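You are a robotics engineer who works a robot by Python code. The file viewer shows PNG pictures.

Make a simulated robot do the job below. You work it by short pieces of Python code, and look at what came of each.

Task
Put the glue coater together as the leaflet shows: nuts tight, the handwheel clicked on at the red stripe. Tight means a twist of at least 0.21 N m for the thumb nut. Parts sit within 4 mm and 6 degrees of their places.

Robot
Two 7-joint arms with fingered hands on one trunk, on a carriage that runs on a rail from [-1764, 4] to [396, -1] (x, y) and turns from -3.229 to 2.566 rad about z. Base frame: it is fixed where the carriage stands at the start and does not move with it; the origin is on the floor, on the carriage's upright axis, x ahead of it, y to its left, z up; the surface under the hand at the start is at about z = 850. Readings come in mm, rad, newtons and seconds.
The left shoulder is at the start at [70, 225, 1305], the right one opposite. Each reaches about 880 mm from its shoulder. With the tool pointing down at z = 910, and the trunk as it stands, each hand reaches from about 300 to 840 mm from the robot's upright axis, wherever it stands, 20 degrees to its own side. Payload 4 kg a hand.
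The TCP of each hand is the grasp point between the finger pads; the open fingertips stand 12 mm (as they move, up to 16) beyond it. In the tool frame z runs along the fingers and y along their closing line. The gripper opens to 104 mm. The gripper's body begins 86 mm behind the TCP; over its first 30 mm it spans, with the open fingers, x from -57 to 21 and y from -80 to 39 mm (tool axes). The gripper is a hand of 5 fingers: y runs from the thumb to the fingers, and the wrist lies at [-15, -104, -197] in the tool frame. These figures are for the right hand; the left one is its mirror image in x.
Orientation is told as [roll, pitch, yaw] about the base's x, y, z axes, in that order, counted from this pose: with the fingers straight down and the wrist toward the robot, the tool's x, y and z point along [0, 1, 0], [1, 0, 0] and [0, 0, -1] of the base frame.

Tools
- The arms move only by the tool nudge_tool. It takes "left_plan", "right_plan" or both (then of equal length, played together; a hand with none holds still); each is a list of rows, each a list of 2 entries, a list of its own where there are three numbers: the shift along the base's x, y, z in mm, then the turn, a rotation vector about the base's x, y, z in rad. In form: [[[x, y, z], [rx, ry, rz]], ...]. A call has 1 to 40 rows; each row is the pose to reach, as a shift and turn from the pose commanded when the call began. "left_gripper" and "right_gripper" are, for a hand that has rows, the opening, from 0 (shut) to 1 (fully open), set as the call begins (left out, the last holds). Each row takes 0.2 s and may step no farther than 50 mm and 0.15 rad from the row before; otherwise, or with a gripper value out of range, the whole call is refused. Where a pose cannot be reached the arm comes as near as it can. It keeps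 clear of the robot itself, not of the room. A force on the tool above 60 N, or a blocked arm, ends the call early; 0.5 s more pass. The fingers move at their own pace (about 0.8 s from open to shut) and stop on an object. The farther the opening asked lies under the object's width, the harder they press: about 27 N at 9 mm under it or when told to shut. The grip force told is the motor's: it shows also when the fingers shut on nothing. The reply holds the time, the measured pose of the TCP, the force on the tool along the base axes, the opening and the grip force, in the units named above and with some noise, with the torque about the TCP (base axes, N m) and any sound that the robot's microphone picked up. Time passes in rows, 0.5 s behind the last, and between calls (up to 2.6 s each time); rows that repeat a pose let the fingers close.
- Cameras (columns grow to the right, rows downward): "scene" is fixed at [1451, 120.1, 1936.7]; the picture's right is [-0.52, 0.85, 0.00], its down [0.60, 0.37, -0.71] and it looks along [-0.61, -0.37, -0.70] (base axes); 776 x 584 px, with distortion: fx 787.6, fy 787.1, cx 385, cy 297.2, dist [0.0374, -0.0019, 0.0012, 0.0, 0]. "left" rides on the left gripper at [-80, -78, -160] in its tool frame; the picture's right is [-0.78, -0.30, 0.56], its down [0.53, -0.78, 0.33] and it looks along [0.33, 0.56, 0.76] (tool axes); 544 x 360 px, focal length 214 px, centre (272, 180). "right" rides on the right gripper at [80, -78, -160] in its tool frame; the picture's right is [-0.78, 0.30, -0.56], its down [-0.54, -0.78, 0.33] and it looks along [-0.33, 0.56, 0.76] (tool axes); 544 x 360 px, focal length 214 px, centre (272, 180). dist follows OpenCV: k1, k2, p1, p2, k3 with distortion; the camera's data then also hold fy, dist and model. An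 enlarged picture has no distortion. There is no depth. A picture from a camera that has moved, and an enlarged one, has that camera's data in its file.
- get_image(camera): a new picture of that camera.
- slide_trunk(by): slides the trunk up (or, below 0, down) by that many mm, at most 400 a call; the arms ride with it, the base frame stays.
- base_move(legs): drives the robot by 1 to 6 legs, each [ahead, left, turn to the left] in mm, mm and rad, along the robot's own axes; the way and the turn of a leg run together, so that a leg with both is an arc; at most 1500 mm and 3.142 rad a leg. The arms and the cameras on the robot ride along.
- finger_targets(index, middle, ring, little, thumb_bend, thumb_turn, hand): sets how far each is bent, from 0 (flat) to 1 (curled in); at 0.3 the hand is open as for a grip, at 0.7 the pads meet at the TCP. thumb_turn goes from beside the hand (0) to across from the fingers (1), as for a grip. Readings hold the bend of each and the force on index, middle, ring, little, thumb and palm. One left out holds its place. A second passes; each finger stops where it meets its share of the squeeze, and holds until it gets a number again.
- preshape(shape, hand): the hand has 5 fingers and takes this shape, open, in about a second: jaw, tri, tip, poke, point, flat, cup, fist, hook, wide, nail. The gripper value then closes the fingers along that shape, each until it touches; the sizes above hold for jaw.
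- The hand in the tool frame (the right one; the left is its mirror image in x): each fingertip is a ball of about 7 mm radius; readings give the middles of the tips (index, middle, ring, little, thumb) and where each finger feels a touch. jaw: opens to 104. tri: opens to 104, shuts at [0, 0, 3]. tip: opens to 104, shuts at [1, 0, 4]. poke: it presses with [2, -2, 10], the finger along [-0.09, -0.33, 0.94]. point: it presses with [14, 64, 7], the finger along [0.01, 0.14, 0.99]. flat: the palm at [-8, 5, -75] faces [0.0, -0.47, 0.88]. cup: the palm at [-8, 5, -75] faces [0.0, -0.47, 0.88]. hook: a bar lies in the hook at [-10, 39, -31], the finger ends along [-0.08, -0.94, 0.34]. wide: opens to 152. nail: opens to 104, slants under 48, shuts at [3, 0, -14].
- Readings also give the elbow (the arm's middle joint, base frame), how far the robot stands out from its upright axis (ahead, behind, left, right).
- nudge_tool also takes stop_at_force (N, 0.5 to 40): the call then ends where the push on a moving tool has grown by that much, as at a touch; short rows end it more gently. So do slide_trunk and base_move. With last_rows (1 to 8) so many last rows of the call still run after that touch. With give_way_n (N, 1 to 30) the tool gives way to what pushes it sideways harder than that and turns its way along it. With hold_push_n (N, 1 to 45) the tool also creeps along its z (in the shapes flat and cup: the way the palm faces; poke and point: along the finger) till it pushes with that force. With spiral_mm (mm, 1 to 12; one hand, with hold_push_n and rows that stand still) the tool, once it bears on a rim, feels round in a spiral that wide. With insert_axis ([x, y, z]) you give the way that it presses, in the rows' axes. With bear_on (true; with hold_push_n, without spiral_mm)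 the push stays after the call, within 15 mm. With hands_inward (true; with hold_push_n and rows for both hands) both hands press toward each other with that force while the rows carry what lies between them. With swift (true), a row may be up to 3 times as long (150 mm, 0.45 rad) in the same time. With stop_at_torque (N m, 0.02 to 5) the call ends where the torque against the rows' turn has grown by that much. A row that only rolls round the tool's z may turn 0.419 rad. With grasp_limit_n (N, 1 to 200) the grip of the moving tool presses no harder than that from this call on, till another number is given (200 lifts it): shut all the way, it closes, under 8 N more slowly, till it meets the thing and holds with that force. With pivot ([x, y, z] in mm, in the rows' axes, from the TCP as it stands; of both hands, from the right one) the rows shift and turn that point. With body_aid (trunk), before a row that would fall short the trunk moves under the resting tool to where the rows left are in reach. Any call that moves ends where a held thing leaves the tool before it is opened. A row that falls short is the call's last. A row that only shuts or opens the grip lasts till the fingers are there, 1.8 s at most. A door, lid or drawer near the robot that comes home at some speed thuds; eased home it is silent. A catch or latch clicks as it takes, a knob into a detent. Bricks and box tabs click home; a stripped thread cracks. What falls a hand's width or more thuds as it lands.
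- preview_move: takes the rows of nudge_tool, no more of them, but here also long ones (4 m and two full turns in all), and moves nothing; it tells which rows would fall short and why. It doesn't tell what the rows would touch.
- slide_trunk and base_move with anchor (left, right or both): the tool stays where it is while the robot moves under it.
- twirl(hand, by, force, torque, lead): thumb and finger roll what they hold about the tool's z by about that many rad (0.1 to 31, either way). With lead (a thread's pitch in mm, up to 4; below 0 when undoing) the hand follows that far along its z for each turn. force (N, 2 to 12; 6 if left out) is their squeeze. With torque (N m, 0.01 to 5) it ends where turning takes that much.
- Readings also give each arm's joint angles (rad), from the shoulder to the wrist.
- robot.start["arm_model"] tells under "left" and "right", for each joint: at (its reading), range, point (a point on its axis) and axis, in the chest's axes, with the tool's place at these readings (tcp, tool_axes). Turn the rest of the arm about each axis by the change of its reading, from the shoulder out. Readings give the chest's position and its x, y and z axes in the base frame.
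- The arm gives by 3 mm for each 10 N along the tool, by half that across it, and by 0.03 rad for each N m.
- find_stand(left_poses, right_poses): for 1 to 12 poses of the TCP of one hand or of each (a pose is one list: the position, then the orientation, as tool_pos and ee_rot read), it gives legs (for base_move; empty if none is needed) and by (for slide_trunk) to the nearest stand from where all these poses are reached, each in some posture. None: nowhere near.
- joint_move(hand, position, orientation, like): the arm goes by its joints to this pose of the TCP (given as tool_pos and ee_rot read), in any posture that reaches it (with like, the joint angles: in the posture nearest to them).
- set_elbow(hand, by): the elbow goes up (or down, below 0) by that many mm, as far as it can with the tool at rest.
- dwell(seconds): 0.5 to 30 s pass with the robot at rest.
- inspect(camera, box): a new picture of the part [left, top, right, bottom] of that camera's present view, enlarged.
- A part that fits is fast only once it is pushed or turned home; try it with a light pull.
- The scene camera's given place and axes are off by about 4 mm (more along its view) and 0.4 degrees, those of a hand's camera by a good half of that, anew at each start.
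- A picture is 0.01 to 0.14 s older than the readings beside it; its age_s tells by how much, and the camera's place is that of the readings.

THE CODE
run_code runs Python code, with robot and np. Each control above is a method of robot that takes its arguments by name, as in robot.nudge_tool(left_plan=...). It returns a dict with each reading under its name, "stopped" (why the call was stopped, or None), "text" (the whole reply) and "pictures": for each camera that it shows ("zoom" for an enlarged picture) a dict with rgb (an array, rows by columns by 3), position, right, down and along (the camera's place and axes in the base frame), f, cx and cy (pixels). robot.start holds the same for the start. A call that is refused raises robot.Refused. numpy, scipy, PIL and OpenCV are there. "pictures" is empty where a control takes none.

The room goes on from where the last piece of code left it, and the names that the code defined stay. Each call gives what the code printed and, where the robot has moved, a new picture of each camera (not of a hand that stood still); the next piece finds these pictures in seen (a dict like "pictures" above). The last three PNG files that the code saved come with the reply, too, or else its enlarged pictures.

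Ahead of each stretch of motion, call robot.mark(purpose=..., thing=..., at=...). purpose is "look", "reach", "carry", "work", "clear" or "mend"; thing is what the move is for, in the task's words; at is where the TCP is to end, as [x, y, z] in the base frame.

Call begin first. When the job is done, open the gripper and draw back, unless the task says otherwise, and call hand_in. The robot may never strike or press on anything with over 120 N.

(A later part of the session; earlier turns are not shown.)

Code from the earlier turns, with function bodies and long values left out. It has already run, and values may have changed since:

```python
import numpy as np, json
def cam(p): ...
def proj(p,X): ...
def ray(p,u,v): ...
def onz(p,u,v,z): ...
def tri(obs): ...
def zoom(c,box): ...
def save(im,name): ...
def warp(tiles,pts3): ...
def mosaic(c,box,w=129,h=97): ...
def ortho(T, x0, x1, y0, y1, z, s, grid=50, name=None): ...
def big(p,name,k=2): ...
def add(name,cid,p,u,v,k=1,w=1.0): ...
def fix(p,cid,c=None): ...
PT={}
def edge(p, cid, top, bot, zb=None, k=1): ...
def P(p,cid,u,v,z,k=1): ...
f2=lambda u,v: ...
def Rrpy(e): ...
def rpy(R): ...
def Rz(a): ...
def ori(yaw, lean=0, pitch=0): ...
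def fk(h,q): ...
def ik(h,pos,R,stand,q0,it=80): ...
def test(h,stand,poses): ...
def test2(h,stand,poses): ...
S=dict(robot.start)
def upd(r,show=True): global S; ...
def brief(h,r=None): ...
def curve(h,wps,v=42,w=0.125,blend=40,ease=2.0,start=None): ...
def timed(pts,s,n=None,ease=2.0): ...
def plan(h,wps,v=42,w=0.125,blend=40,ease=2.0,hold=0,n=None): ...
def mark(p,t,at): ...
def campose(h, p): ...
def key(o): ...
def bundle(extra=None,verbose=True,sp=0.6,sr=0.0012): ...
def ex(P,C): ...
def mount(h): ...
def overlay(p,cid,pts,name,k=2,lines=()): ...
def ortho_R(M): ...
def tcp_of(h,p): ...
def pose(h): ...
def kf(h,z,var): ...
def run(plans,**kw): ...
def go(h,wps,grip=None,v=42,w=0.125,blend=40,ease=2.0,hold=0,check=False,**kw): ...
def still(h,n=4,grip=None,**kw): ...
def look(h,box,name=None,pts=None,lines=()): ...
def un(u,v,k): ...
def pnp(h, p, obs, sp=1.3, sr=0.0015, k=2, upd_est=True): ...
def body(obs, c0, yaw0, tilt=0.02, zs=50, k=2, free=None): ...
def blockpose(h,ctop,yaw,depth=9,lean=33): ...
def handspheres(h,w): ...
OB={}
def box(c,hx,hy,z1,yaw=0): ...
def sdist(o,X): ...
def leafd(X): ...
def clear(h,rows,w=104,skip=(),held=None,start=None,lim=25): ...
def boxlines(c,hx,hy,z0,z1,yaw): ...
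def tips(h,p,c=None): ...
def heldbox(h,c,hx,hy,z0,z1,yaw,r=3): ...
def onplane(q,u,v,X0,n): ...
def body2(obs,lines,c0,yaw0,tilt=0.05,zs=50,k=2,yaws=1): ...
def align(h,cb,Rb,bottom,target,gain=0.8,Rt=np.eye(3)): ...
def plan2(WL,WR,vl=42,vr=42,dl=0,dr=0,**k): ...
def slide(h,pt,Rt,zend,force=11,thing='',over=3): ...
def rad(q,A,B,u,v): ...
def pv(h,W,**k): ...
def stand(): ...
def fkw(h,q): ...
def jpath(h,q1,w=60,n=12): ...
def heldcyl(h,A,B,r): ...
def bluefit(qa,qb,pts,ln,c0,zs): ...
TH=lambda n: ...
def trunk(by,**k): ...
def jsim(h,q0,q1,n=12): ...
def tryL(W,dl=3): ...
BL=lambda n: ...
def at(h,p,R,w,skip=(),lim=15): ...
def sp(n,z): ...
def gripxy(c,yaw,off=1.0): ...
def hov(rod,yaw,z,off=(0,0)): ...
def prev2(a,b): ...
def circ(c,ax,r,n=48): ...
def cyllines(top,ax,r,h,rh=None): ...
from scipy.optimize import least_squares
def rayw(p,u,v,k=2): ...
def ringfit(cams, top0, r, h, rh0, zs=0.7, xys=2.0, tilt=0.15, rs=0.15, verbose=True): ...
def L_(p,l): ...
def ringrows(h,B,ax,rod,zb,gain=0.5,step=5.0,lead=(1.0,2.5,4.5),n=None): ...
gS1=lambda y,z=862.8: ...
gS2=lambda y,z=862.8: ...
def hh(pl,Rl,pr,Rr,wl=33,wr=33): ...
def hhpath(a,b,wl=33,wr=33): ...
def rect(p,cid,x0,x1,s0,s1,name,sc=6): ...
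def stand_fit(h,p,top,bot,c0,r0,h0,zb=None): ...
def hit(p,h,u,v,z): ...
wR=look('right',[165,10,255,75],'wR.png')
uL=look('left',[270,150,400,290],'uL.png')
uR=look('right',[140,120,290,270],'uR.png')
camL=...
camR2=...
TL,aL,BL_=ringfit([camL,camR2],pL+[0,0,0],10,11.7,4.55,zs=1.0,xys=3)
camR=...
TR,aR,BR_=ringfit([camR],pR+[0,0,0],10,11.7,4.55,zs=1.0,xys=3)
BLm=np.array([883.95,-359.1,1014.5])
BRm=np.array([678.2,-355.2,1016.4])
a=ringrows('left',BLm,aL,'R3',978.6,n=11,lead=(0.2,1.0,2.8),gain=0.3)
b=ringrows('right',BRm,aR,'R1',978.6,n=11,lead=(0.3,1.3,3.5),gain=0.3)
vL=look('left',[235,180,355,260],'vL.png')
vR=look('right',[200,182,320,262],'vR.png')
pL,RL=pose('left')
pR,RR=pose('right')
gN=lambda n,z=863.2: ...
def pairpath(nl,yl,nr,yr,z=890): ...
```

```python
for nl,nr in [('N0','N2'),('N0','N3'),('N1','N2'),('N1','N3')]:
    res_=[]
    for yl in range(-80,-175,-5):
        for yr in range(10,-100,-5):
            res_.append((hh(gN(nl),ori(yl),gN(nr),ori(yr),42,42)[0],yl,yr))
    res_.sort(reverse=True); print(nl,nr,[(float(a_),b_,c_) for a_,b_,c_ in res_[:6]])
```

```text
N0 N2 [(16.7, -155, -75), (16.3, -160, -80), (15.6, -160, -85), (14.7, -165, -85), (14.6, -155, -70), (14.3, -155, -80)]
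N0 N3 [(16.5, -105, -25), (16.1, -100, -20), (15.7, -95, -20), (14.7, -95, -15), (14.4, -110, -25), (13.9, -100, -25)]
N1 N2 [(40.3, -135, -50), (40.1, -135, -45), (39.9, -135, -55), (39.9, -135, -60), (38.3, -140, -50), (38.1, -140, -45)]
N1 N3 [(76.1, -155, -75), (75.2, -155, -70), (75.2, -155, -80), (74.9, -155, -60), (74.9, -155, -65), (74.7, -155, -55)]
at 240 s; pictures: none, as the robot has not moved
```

```python
yl,yr=-138,-48
WL,WR=pairpath('N1',yl,'N2',yr,891)
o=plan2(WL,WR,dl=2,dr=2); a,b=o[0],o[1]
t=prev2(a,b); hhpath(a,b,28,28)
clear('left',a,w=28,skip=('table',),lim=20); clear('right',b,w=28,skip=('table',),lim=20)
at('left',gN('N1',891),ori(yl),110,skip=('table',),lim=25); at('right',gN('N2',891),ori(yr),110,skip=('table',),lim=25)
```

```text
23 every row is in reach
left fingertips at the last pose, as now bent (base frame): [[215.0, -442.0, 888.0], [227.0, -454.0, 888.0], [247.0, -457.0, 958.0], [255.0, -465.0, 963.0], [236.0, -434.0, 890.0]]
right fingertips at the last pose, as now bent (base frame): [[178.0, -361.0, 889.0], [164.0, -371.0, 889.0], [143.0, -372.0, 957.0], [134.0, -380.0, 963.0], [158.0, -351.0, 891.0]]
hand-hand [78, 78, 79, 80, 85, 73, 66, 64, 67, 71, 77, 83, 89, 97, 108, 120, 133, 122, 91, 60, 39, 40, 39]
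clearance {'R3': (7.9, 'row3.4', (-7, 21, 4)), 'R4': (17.5, 'row2.0', (-9, 35, -22)), 'Gfar': (3.2, 'row0.0', (-7, 21, 4)), 'orange': (18.3, 'row0.0', (0, -21, 3)), 'N1': (15.9, 'row23.0', (0, -21, 3))}
clearance {'R1': (7.8, 'row3.4', (7, 21, 4)), 'R2': (16.0, 'row2.0', (-10, 35, -22)), 'Gnear': (2.7, 'row2.0', (-10, 21, 4)), 'orange': (0.8, 'row0.0', (7, 21, 4)), 'N2': (15.9, 'row19.0', (0, -21, 3))}
clearance {'W': (13.0, 'row0.0', (10, 62, 4)), 'Wb': (13.9, 'row0.0', (10, 62, 4))}
clearance {}
at 240 s; pictures: scene
```

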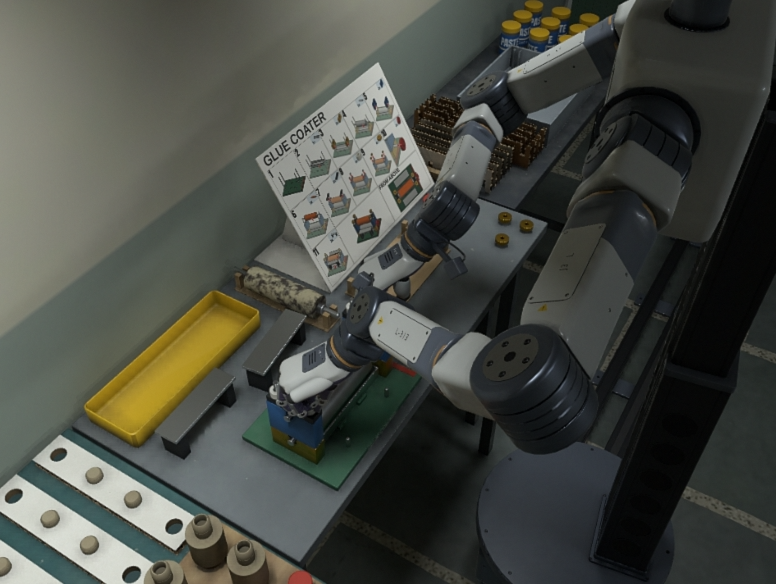

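```python
mark('reach','brass thumb nuts',WL[-1][0])
r=run({'left':(a,0.26),'right':(b,0.24)})
print(S['left_joint angles'],S['right_joint angles'])
sc=look('scene',[240,280,420,440],'sc.png')
```

```text
t=245.4 left pos [ 226.6 -441.9  892.5] rpy° [  -0.2    0.  -138. ] F [-0.9, -0.8, 0.1] T [-0.02, 0.01, 0.04] w 27.9 grip 0.1 ff [0.0, 0.1, 0.1, 0.0, 0.0, 0.0] stopped: None
   >> ["left joints allow a turn about the tool's z of: [1.047, -0.524]", "right joints allow a turn about the tool's z of: [2.094, -0.349]"]
   est [ 226.9 -441.1  892. ]
t=245.4 right pos [ 164.4 -358.1  891.6] rpy° [ -0.1   0.6 -48.1] F [-0.5, -0.4, -0.2] T [-0.03, 0.01, 0.0] w 25.4 grip 0.2 ff [0.0, 0.0, 0.0, 0.0, 0.0, 0.1] stopped: None
   >> ["left joints allow a turn about the tool's z of: [1.047, -0.524]", "right joints allow a turn about the tool's z of: [2.094, -0.349]"]
   est [ 164.3 -358.   891.4]
[0.78, -0.108, -1.569, 1.264, 0.459, -0.855, 0.571] [0.564, 1.363, -1.632, 2.1, -0.131, -0.415, 1.213]
at 245 s; pictures: scene, right, left, sc.png
```

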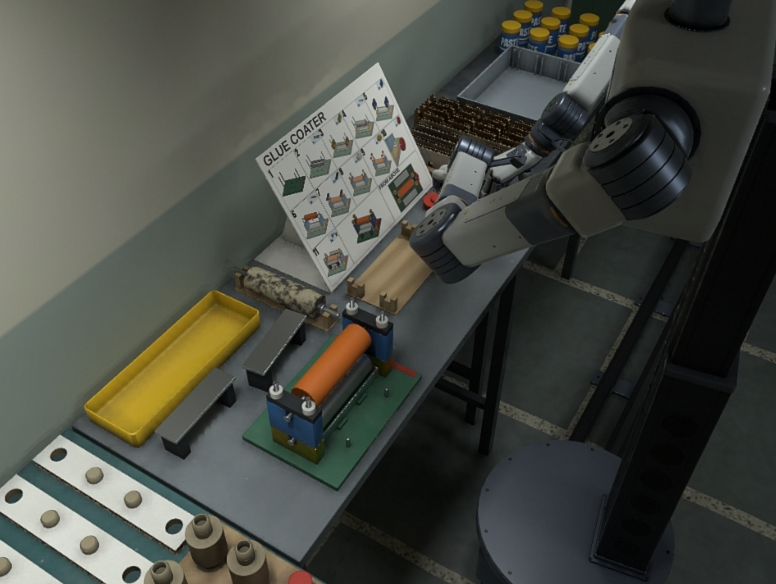

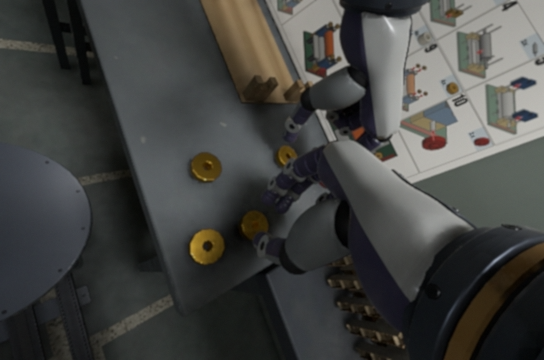

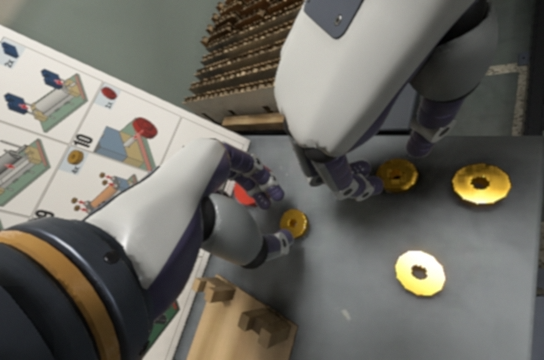

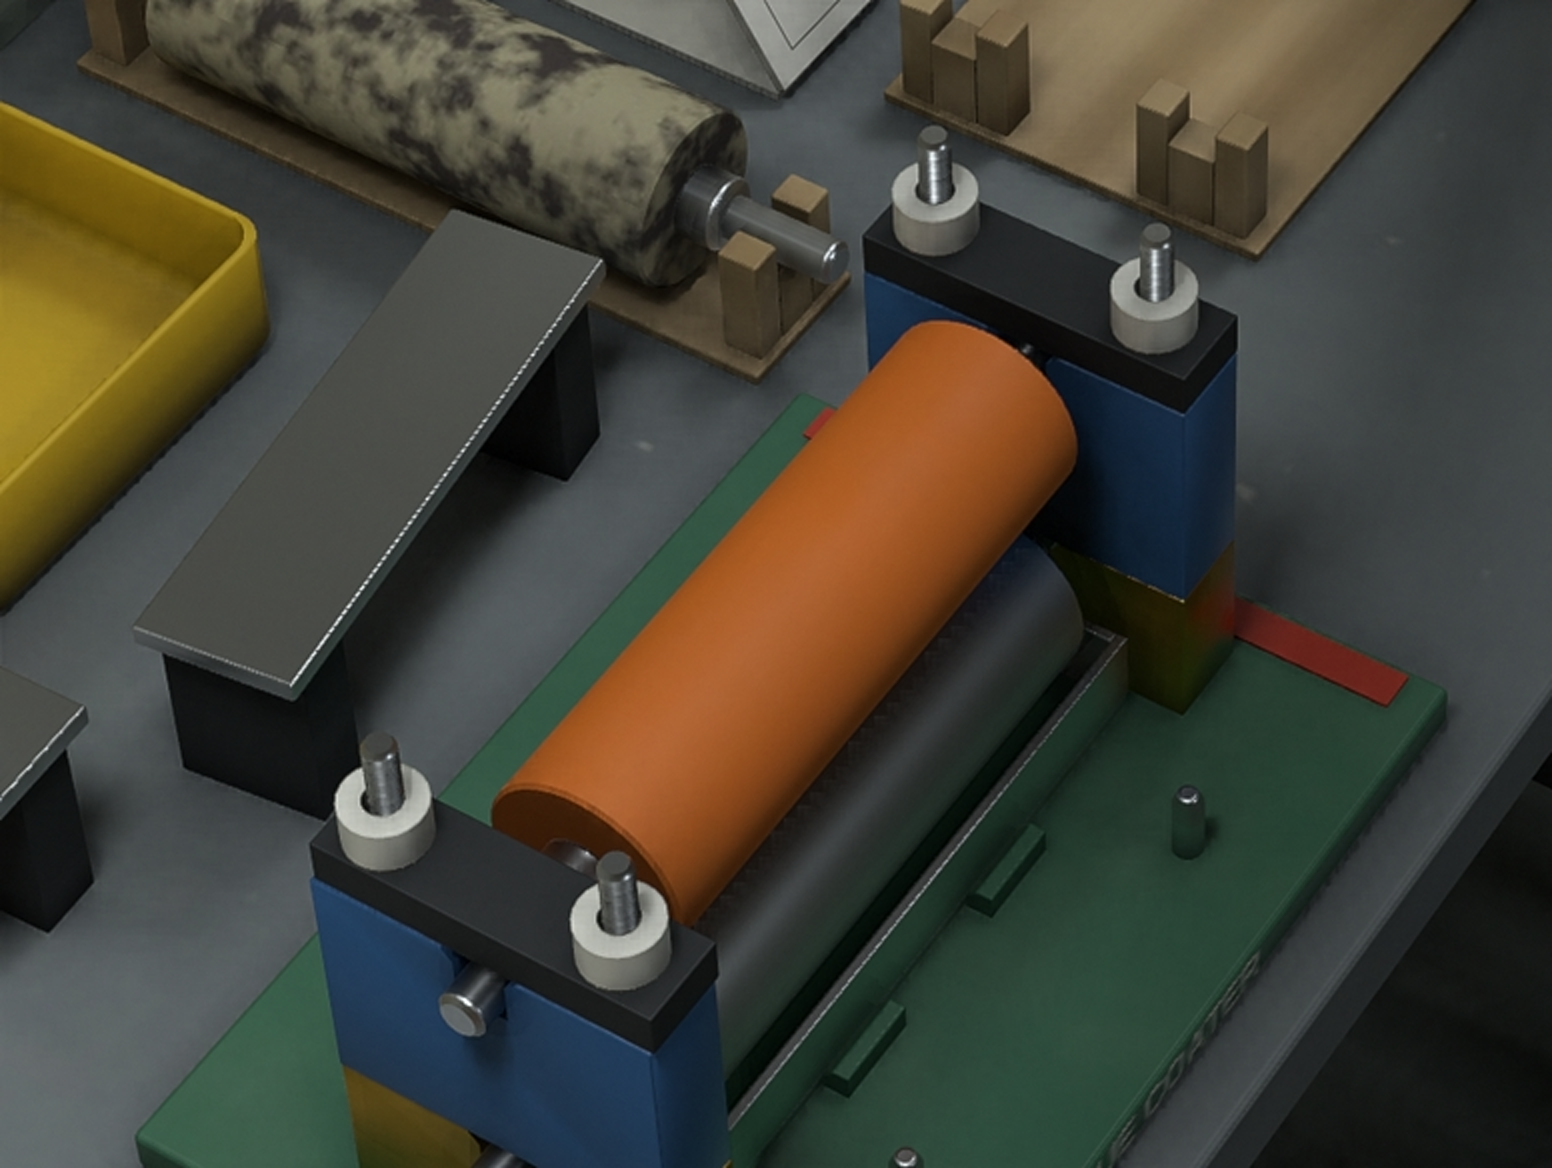

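```python
mark('reach','brass thumb nuts',gN('N1'))
r=robot.preshape(shape='tip',hand='left'); upd(r)
r=robot.preshape(shape='tip',hand='right'); upd(r)
for h in ['left','right']: print(h,S[h+'_fingertips'],S[h+'_width'])
uL=look('left',[260,140,520,310],'uL.png')
uR=look('right',[150,130,340,280],'uR.png')
```

```text
left [[-0.1, 55.4, 3.1], [9.4, -2.8, -46.7], [25.2, -7.3, -55.7], [36.0, -7.7, -62.2], [-0.1, -60.4, 2.7]] 101.1
right [[1.1, 58.5, 1.0], [-8.9, -3.2, -42.7], [-24.5, -6.7, -56.2], [-36.8, -8.3, -62.4], [-0.2, -59.6, 2.4]] 99.0
at 247 s; pictures: scene, right, left, uL.png, uR.png
```

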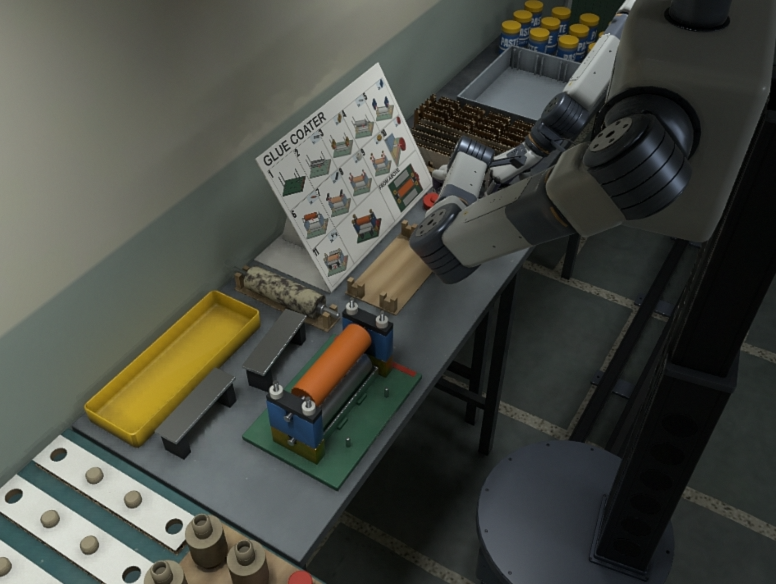

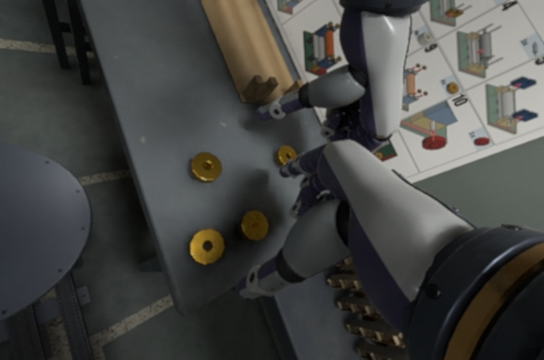

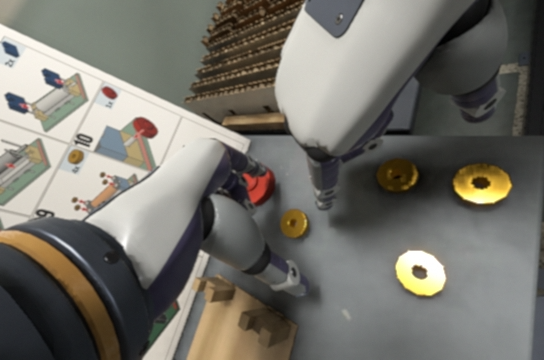

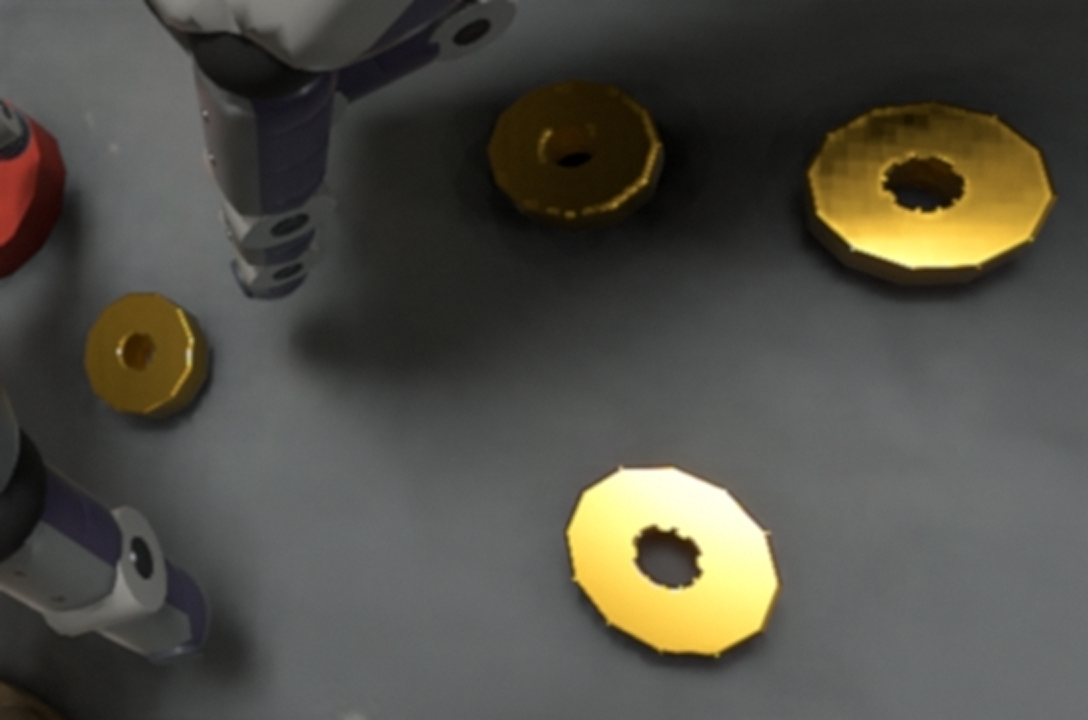

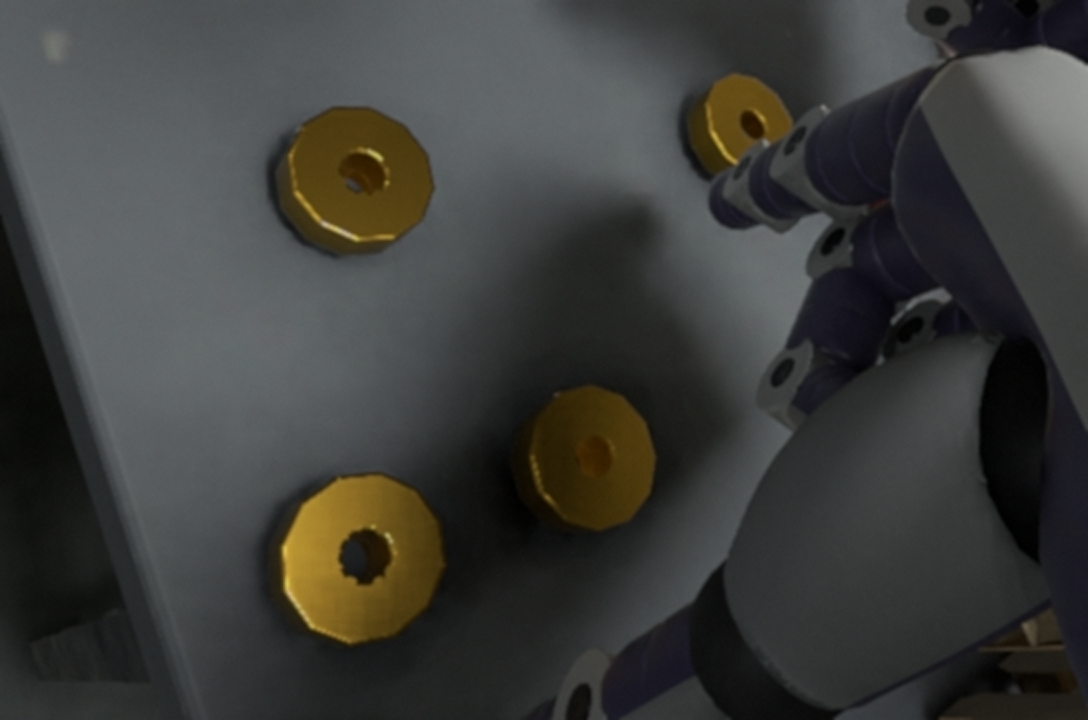

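```python
c1=pnp('left',uL,[(uL,'N1',137,352),(uL,'N2',570,147),(uL,'N3',923,183),(uL,'N0',668,557)])
c2=pnp('right',uR,[(uR,'N1',752,125),(uR,'N2',594,456),(uR,'N3',366,555),(uR,'N0',363,172)])
print(pose('left')[0],pose('right')[0])
def flats(p,h,name,pts):
    X=np.array([hit(p,h,u,v,863.6) for u,v in pts]); 
    s=least_squares(lambda x: np.linalg.norm(X[:,:2]-x,axis=1)-15,PT[name][:2]); c=s.x
    a_=np.arctan2(*(X[:,:2]-c)[:,[1,0]].T); m=np.degrees(np.angle(np.exp(12j*a_).mean())/12)
    print(name,np.round(c,1),'flat normals at',round((m+15)%30,1))
flats(uR,'right','N2',[(592,385),(624,396),(648,424),(657,461),(649,497),(626,523),(596,531),(560,395)])
flats(uR,'right','N3',[(336,476),(382,474),(416,490),(439,523),(446,564),(426,602),(392,632),(351,644),(312,631),(286,600),(282,553),(300,507)])
flats(uR,'right','N0',[(332,107),(371,107),(405,122),(427,151),(435,186),(421,218),(392,239),(357,242),(321,226),(296,197),(289,159),(301,126)])
```

```text
pnp [-2.2  0.8 -0.4] [-0.1 -0.3  0.4] res [0.2 0.2 0.3 0.5] tcp [ 226.6 -442.2  892.7]
pnp [ 0.7  1.3 -0.1] [-0.  -0.1 -0.5] res [0.4 0.  0.3 0.3] tcp [ 165.1 -358.2  891.6]
[ 226.669 -441.876  892.461] [ 164.871 -358.134  891.563]
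N2 [ 165.5 -358.4] flat normals at 21.6
N3 [ 166.2 -306.6] flat normals at 16.3
N0 [ 236.1 -331.8] flat normals at 21.2
at 247 s; pictures: none, as the robot has not moved
```

```python
yl,yr=-138,-40
gL=np.r_[227.3,-439.5,863.2]; gR=np.r_[164.5,-357.9,863.2]
a=plan('left',[(gL,ori(yl))],v=7,n=6); b=plan('right',[(gR,ori(yr))],v=7,n=6)
t=prev2(a,b); hhpath(a,b,44,44)
mark('reach','brass thumb nuts',gL)
r=run({'left':(a,0.42),'right':(b,0.42)},stop_at_force=6)
for h in ['left','right']: print(h,S[h+'_fingertips'],S[h+'_width'])
uL=look('left',[220,160,340,270],'uL.png')
uR=look('right',[210,160,330,270],'uR.png')
```

```text
6 every row is in reach
left fingertips at the last pose, as now bent (base frame): [[186.0, -476.0, 860.0], [236.0, -443.0, 910.0], [250.0, -453.0, 919.0], [258.0, -460.0, 925.0], [273.0, -399.0, 861.0]]
right fingertips at the last pose, as now bent (base frame): [[209.0, -395.0, 862.0], [155.0, -362.0, 907.0], [142.0, -373.0, 920.0], [134.0, -381.0, 926.0], [119.0, -320.0, 862.0]]
hand-hand [40, 39, 38, 36, 35, 34]
t=249.2 left pos [ 228.6 -438.3  862.8] rpy° [   0.3   -0.2 -138.1] F [0.6, -0.4, -0.5] T [0.03, 0.0, -0.04] w 41.2 grip 0.1 ff [0.0, 0.0, 0.0, 0.0, 0.0, 0.1] stopped: None
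   >> ["left joints allow a turn about the tool's z of: [0.873, -0.349]", "right joints allow a turn about the tool's z of: [2.094, -2.793]"]
   est [ 227.7 -439.2  863.1]
t=249.2 right pos [ 164.3 -357.6  864. ] rpy° [  0.1  -0.2 -40.3] F [-0.4, 0.3, -0.3] T [0.01, -0.01, 0.0] w 44.4 grip 0.0 ff [0.0, 0.0, 0.0, 0.0, 0.0, 0.0] stopped: None
   >> ["left joints allow a turn about the tool's z of: [0.873, -0.349]", "right joints allow a turn about the tool's z of: [2.094, -2.793]"]
   est [ 164.4 -357.8  863.5]
left [[-0.4, 28.3, 4.5], [8.6, -4.1, -46.9], [25.3, -7.1, -55.1], [36.0, -7.7, -62.2], [0.1, -29.8, 3.9]] 41.2
right [[0.1, 29.4, 3.1], [-9.3, -5.0, -47.0], [-24.5, -6.7, -56.2], [-36.8, -8.3, -62.4], [-0.6, -30.5, 2.4]] 44.4
at 249 s; pictures: scene, right, left, uL.png, uR.png
```

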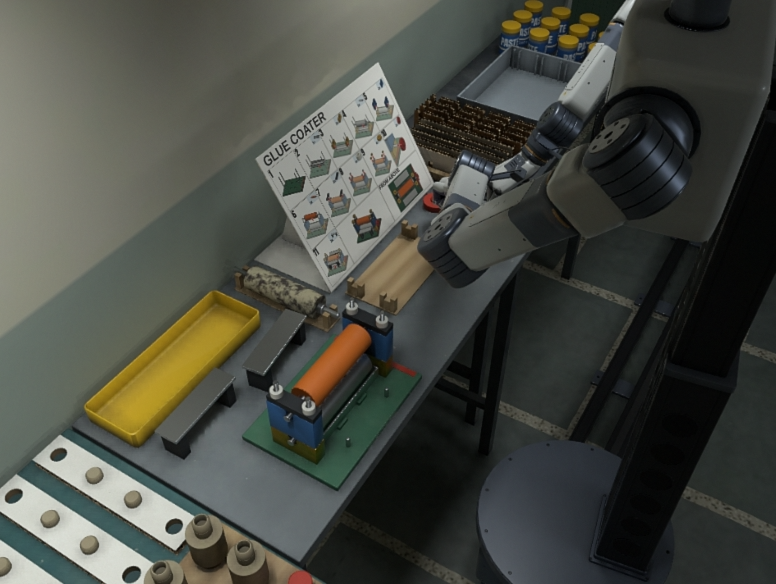

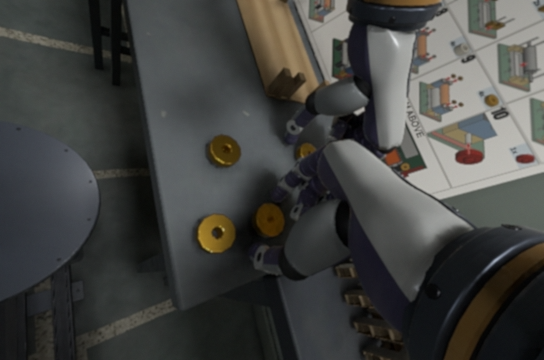

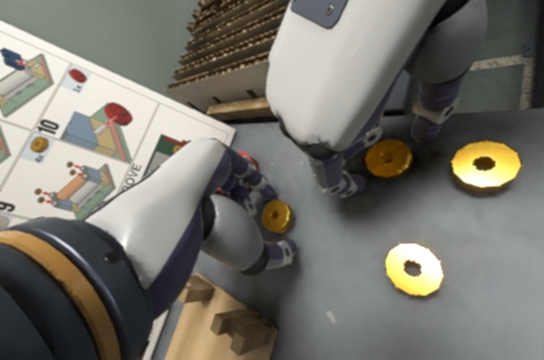

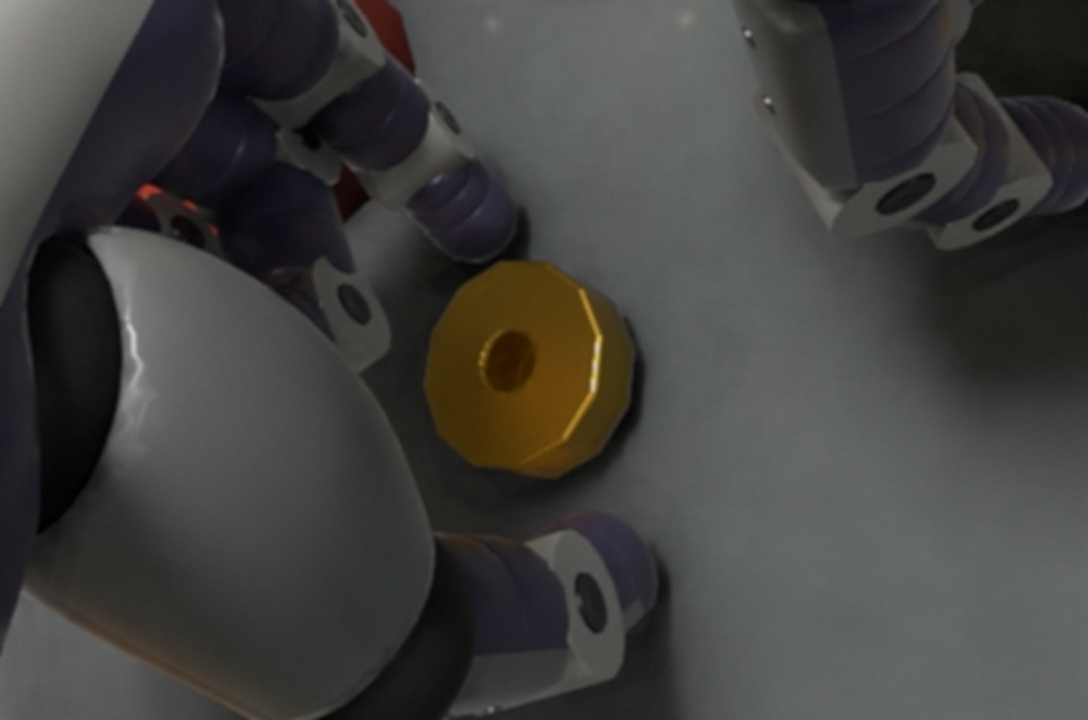

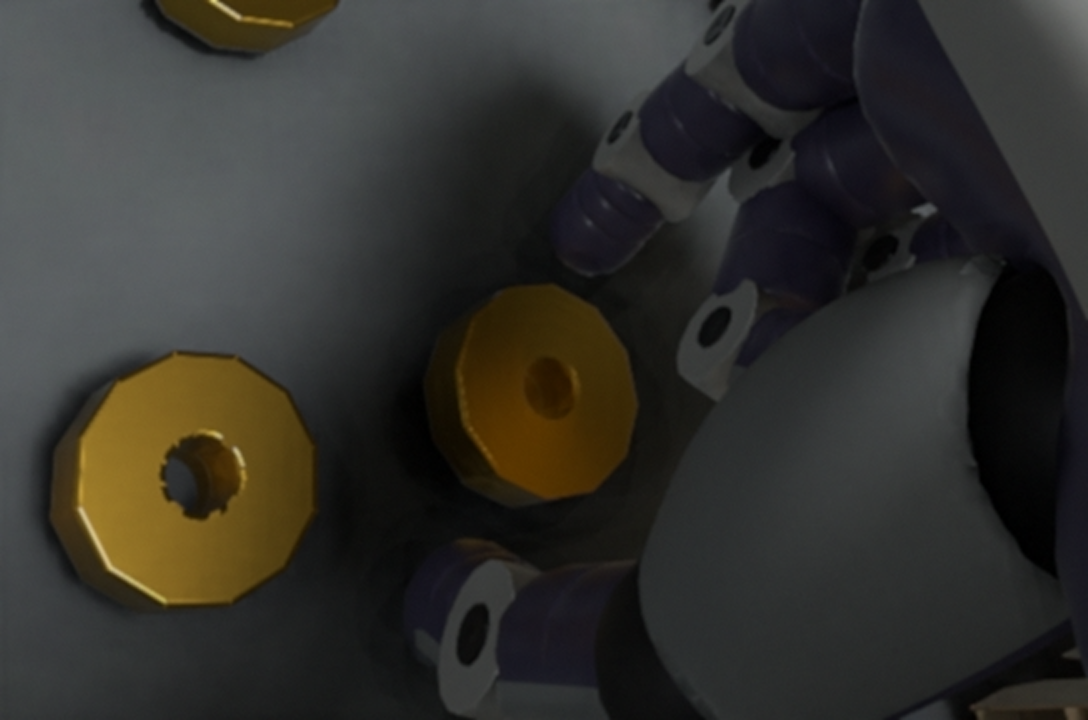

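```python
for h,p,u,v in [('left',uL,508,361),('right',uR,551,388)]:
    t,Rr=tcp_of(h,p); X=hit(p,h,u,v,863.8); print(h,np.round(t,1),np.round(X,1),np.round((X-t)@Rr,2))
# check against the fingertips seen in the same pictures
for h,p in [('left',uL),('right',uR)]:
    t,Rr=tcp_of(h,p); q=fix(p,h)
    for i in (0,4):
        print(h,i,np.round(np.array(proj(q,t+Rr@np.array(S[h+'_fingertips'][i])))*2,0))
```

```text
left [ 226.6 -439.3  862.8] [ 226.1 -439.7  863.8] [-0.01  0.73 -1.  ]
right [ 165.4 -357.9  863.3] [ 164.8 -357.9  863.8] [-0.41 -0.46 -0.54]
left 0 [475. 211.]
left 4 [598. 572.]
right 0 [594. 218.]
right 4 [468. 599.]
at 249 s; pictures: none, as the robot has not moved
```

```python
mark('reach','brass thumb nuts',gL)
z=[[[0,0,0.0],[0,0,0]]]*4
r=run({'left':(z,0.0),'right':(z,0.0)},grasp_limit_n=10)
for h in ['left','right']: print(h,S[h+'_fingertips'],S[h+'_finger forces'])
uL=look('left',[220,160,340,270],'uL.png')
uR=look('right',[210,160,330,270],'uR.png')
pL,RL=pose('left'); pR,RR=pose('right')
for k in ['N1','N2']: OB.pop(k,None)
hL=hov('R4',-55,1028,(0,0)); hR=hov('R2',-40,1028,(0,0))
WL=[(pL+[3,0,50],ori(yl),20),(np.array([390,-425,990.]),ori(-110)),(np.array([590,-395,1060.]),ori(-80)),(np.array([790,-405,1064.]),ori(-60)),(hL+[0,0,22],ori(-55),15),(hL,ori(-55))]
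WR=[(pR+[2,-1,50],ori(yr),20),(np.array([300,-375,985.]),ori(-40)),(np.array([590,-410,1062.]),ori(-40)),(hR+[0,0,22],ori(-40),15),(hR,ori(-40))]
o=plan2(WL,WR,dl=0,dr=3,ease=3.0); a,b=o[0],o[1]
t=prev2(a,b); hhpath(a,b,28,28)
clear('left',a,w=28,skip=('table',),lim=20); clear('right',b,w=28,skip=('table',),lim=20)
```

```text
t=251.6 left pos [ 228.5 -438.3  862.8] rpy° [   0.3   -0.2 -138.1] F [-0.7, 0.0, -0.3] T [0.01, 0.01, -0.03] w 22.4 grip 10.1 ff [8.9, 0.1, 0.1, 0.0, 8.7, 0.0] stopped: None
   >> ["left joints allow a turn about the tool's z of: [0.873, -0.349]", "right joints allow a turn about the tool's z of: [2.094, -2.793]"]
   est [ 227.7 -439.2  863.1]
t=251.6 right pos [ 164.3 -357.8  864.1] rpy° [  0.1  -0.1 -39.9] F [-1.0, 0.3, -0.6] T [-0.04, -0.01, -0.01] w 25.0 grip 4.7 ff [3.6, 0.1, 0.0, 0.0, 3.9, 0.1] stopped: None
   >> ["left joints allow a turn about the tool's z of: [0.873, -0.349]", "right joints allow a turn about the tool's z of: [2.094, -2.793]"]
   est [ 164.4 -357.8  863.5]
left [[0.2, 16.6, 4.4], [9.0, -2.3, -59.0], [24.7, -5.9, -63.8], [36.4, -5.7, -69.9], [0.2, -20.3, 3.0]] [8.9, 0.1, 0.1, 0.0, 8.7, 0.0]
right [[0.1, 19.6, 3.7], [-9.2, -2.8, -57.0], [-24.2, -4.7, -64.1], [-37.3, -6.4, -70.0], [0.2, -22.2, 2.9]] [3.6, 0.1, 0.0, 0.0, 3.9, 0.1]
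21 every row is in reach
left fingertips at the last pose, as now bent (base frame): [[895.0, -431.0, 1024.0], [891.0, -410.0, 1086.0], [902.0, -398.0, 1092.0], [911.0, -392.0, 1098.0], [873.0, -400.0, 1025.0]]
right fingertips at the last pose, as now bent (base frame): [[689.0, -430.0, 1024.0], [666.0, -422.0, 1085.0], [654.0, -433.0, 1092.0], [646.0, -442.0, 1098.0], [658.0, -404.0, 1025.0]]
hand-hand [35, 38, 45, 71, 99, 118, 119, 113, 105, 98, 92, 87, 85, 84, 85, 84, 80, 76, 74, 74, 74]
clearance {'R4': (13.2, 'row21.0', (0, -21, 3)), 'W': (14.6, 'row0.0', (10, 35, -22))}
clearance {'R2': (13.2, 'row21.0', (0, -21, 3)), 'N3': (17.7, 'row3.6', (0, -21, 3))}
at 252 s; pictures: scene, right, left, uL.png, uR.png
```

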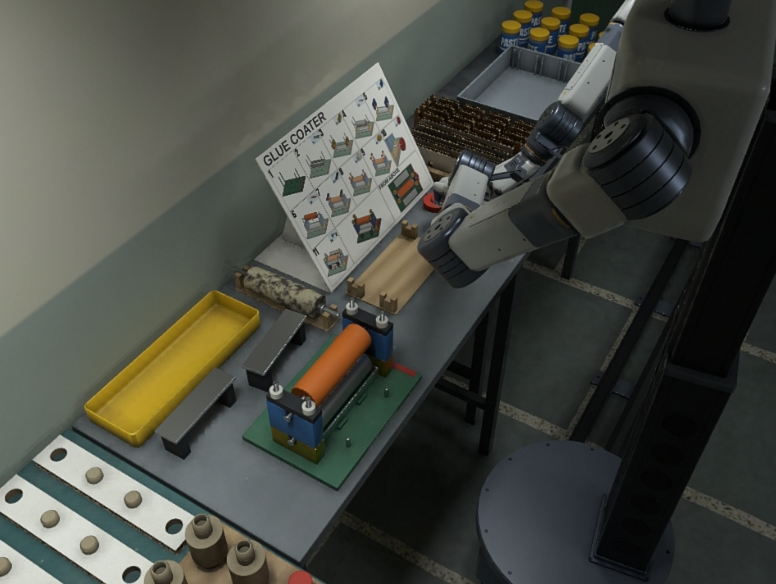

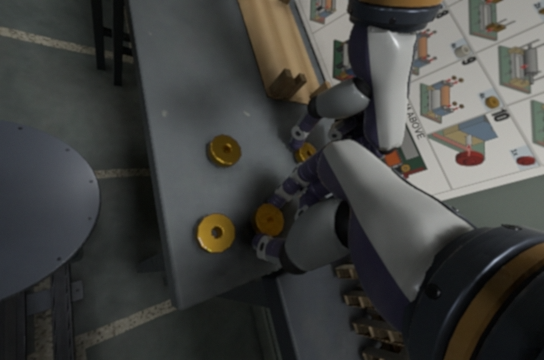

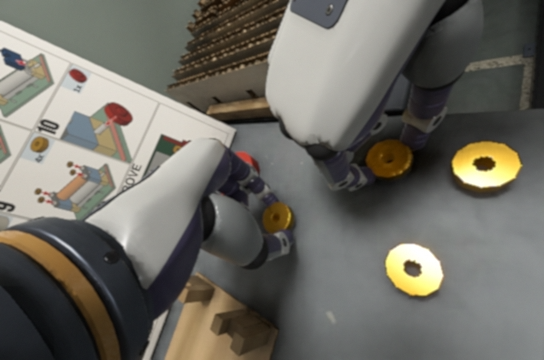

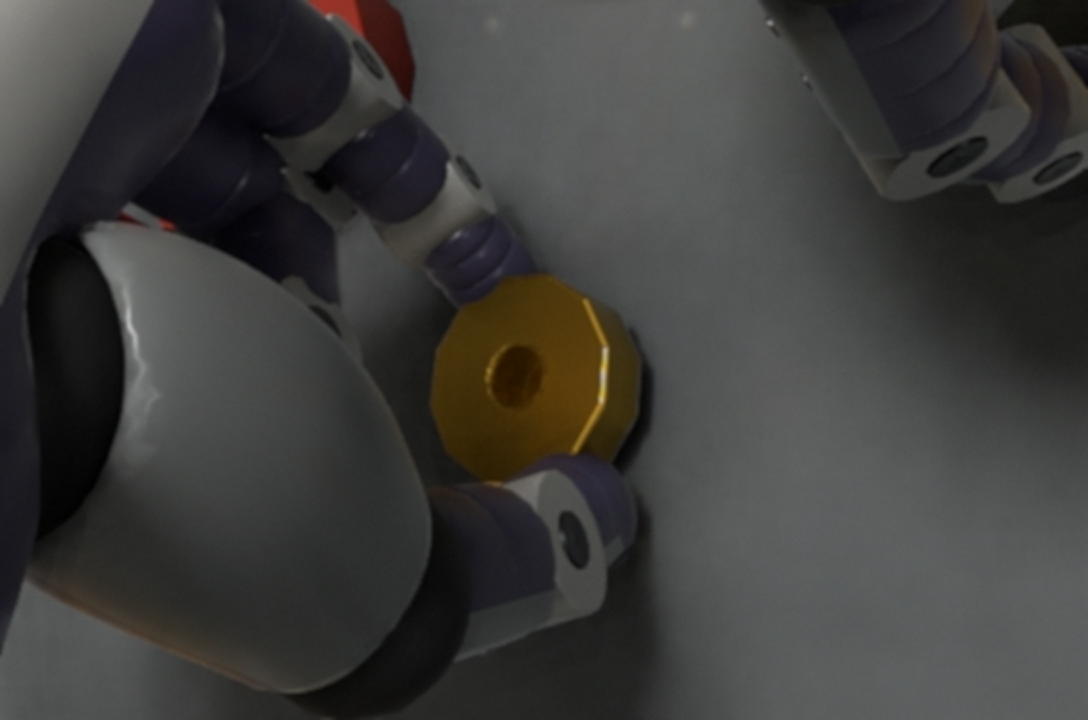

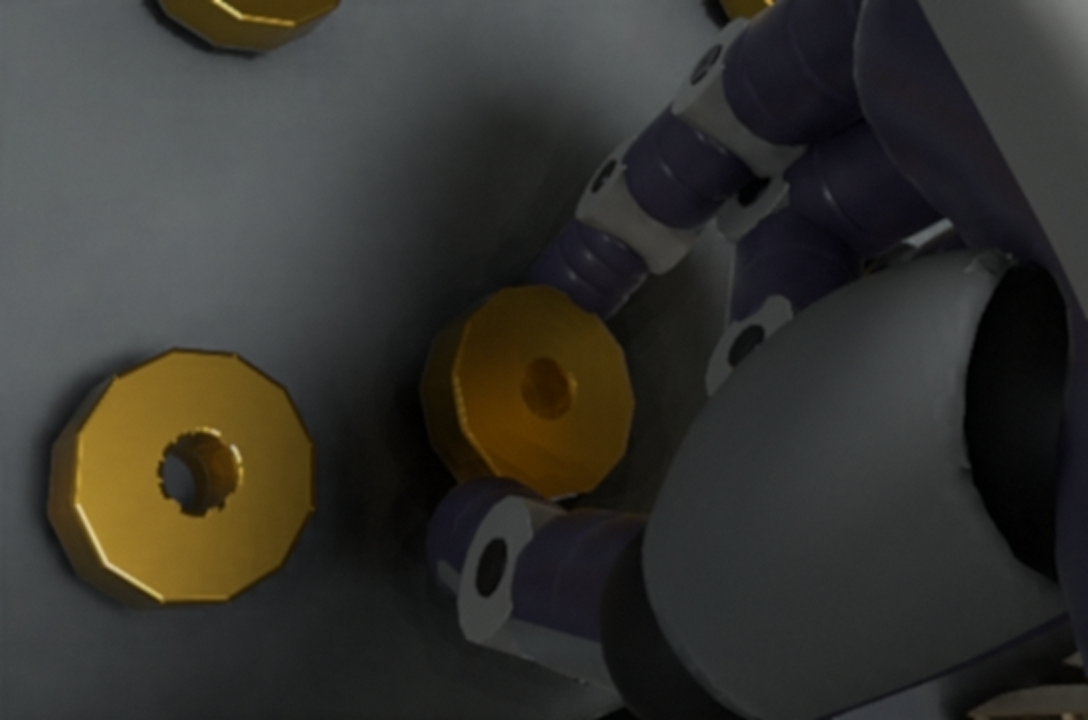

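```python
hL=hov('R4',-55,1028,(0,-1.7)); hR=hov('R2',-40,1028,(0,-1.4))
WL=[(pL+[3,0,50],ori(yl),20),(np.array([390,-425,990.]),ori(-110)),(np.array([590,-395,1060.]),ori(-80)),(np.array([790,-405,1064.]),ori(-60)),(hL+[0,0,22],ori(-55),15),(hL,ori(-55))]
WR=[(pR+[2,-1,50],ori(yr),20),(np.array([300,-375,985.]),ori(-40)),(np.array([590,-410,1062.]),ori(-40)),(hR+[0,0,22],ori(-40),15),(hR,ori(-40))]
o=plan2(WL,WR,dl=0,dr=3,ease=3.0); a,b=o[0],o[1]
t=prev2(a,b)
if 'every row is in reach' in t:
    mark('carry','brass thumb nuts',hL)
    r=run({'left':(a,None),'right':(b,None)})
    print(S['left_joint angles'],S['right_joint angles'])
    for h in ['left','right']: print(h,S[h+'_fingertips'],S[h+'_finger forces'])
    vL=look('left',[245,190,335,250],'vL.png')
    vR=look('right',[222,192,312,252],'vR.png')
    wR=look('right',[165,10,255,75],'wR.png')
```

```text
21 every row is in reach
left fingertips at the last pose, as now bent (base frame): [[896.0, -432.0, 1024.0], [892.0, -411.0, 1086.0], [903.0, -400.0, 1092.0], [912.0, -393.0, 1098.0], [874.0, -401.0, 1025.0]]
right fingertips at the last pose, as now bent (base frame): [[690.0, -431.0, 1024.0], [667.0, -423.0, 1085.0], [656.0, -434.0, 1092.0], [647.0, -443.0, 1098.0], [660.0, -405.0, 1025.0]]
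t=256.4 left pos [ 885.4 -417.2 1027.8] rpy° [ -0.1   0.  -55.1] F [0.6, 0.0, -1.2] T [-0.01, -0.02, 0.0] w 22.4 grip 9.9 ff [8.6, 0.1, 0.1, 0.0, 8.6, 0.0] stopped: None
   >> ["left joints allow a turn about the tool's z of: [0.698, -2.094]", "right joints allow a turn about the tool's z of: [0.873, -1.745]"]
   est [ 885.4 -417.9 1027.9]
t=256.4 right pos [ 675.2 -419.2 1027.8] rpy° [ -0.1  -0.3 -40.2] F [0.7, 1.0, -0.3] T [0.05, -0.02, 0.01] w 24.4 grip 4.9 ff [3.9, 0.0, 0.0, 0.0, 3.9, 0.0] stopped: None
   >> ["left joints allow a turn about the tool's z of: [0.698, -2.094]", "right joints allow a turn about the tool's z of: [0.873, -1.745]"]
   est [ 675.5 -418.7 1027.9]
[0.55, 1.332, -0.941, 1.99, 0.578, -1.07, 1.318] [1.112, -0.04, -1.583, 1.539, 0.578, -1.169, 0.995]
left [[0.1, 16.0, 2.8], [9.2, -2.7, -59.3], [24.5, -4.7, -64.7], [37.3, -5.9, -69.7], [0.2, -20.3, 3.0]] [8.6, 0.1, 0.1, 0.0, 8.6, 0.0]
right [[0.1, 19.6, 3.7], [-8.1, -3.1, -58.0], [-26.2, -4.1, -65.5], [-37.3, -6.4, -70.0], [0.2, -22.2, 2.9]] [3.9, 0.0, 0.0, 0.0, 3.9, 0.0]
at 256 s; pictures: scene, right, left, vL.png, vR.png, wR.png
```

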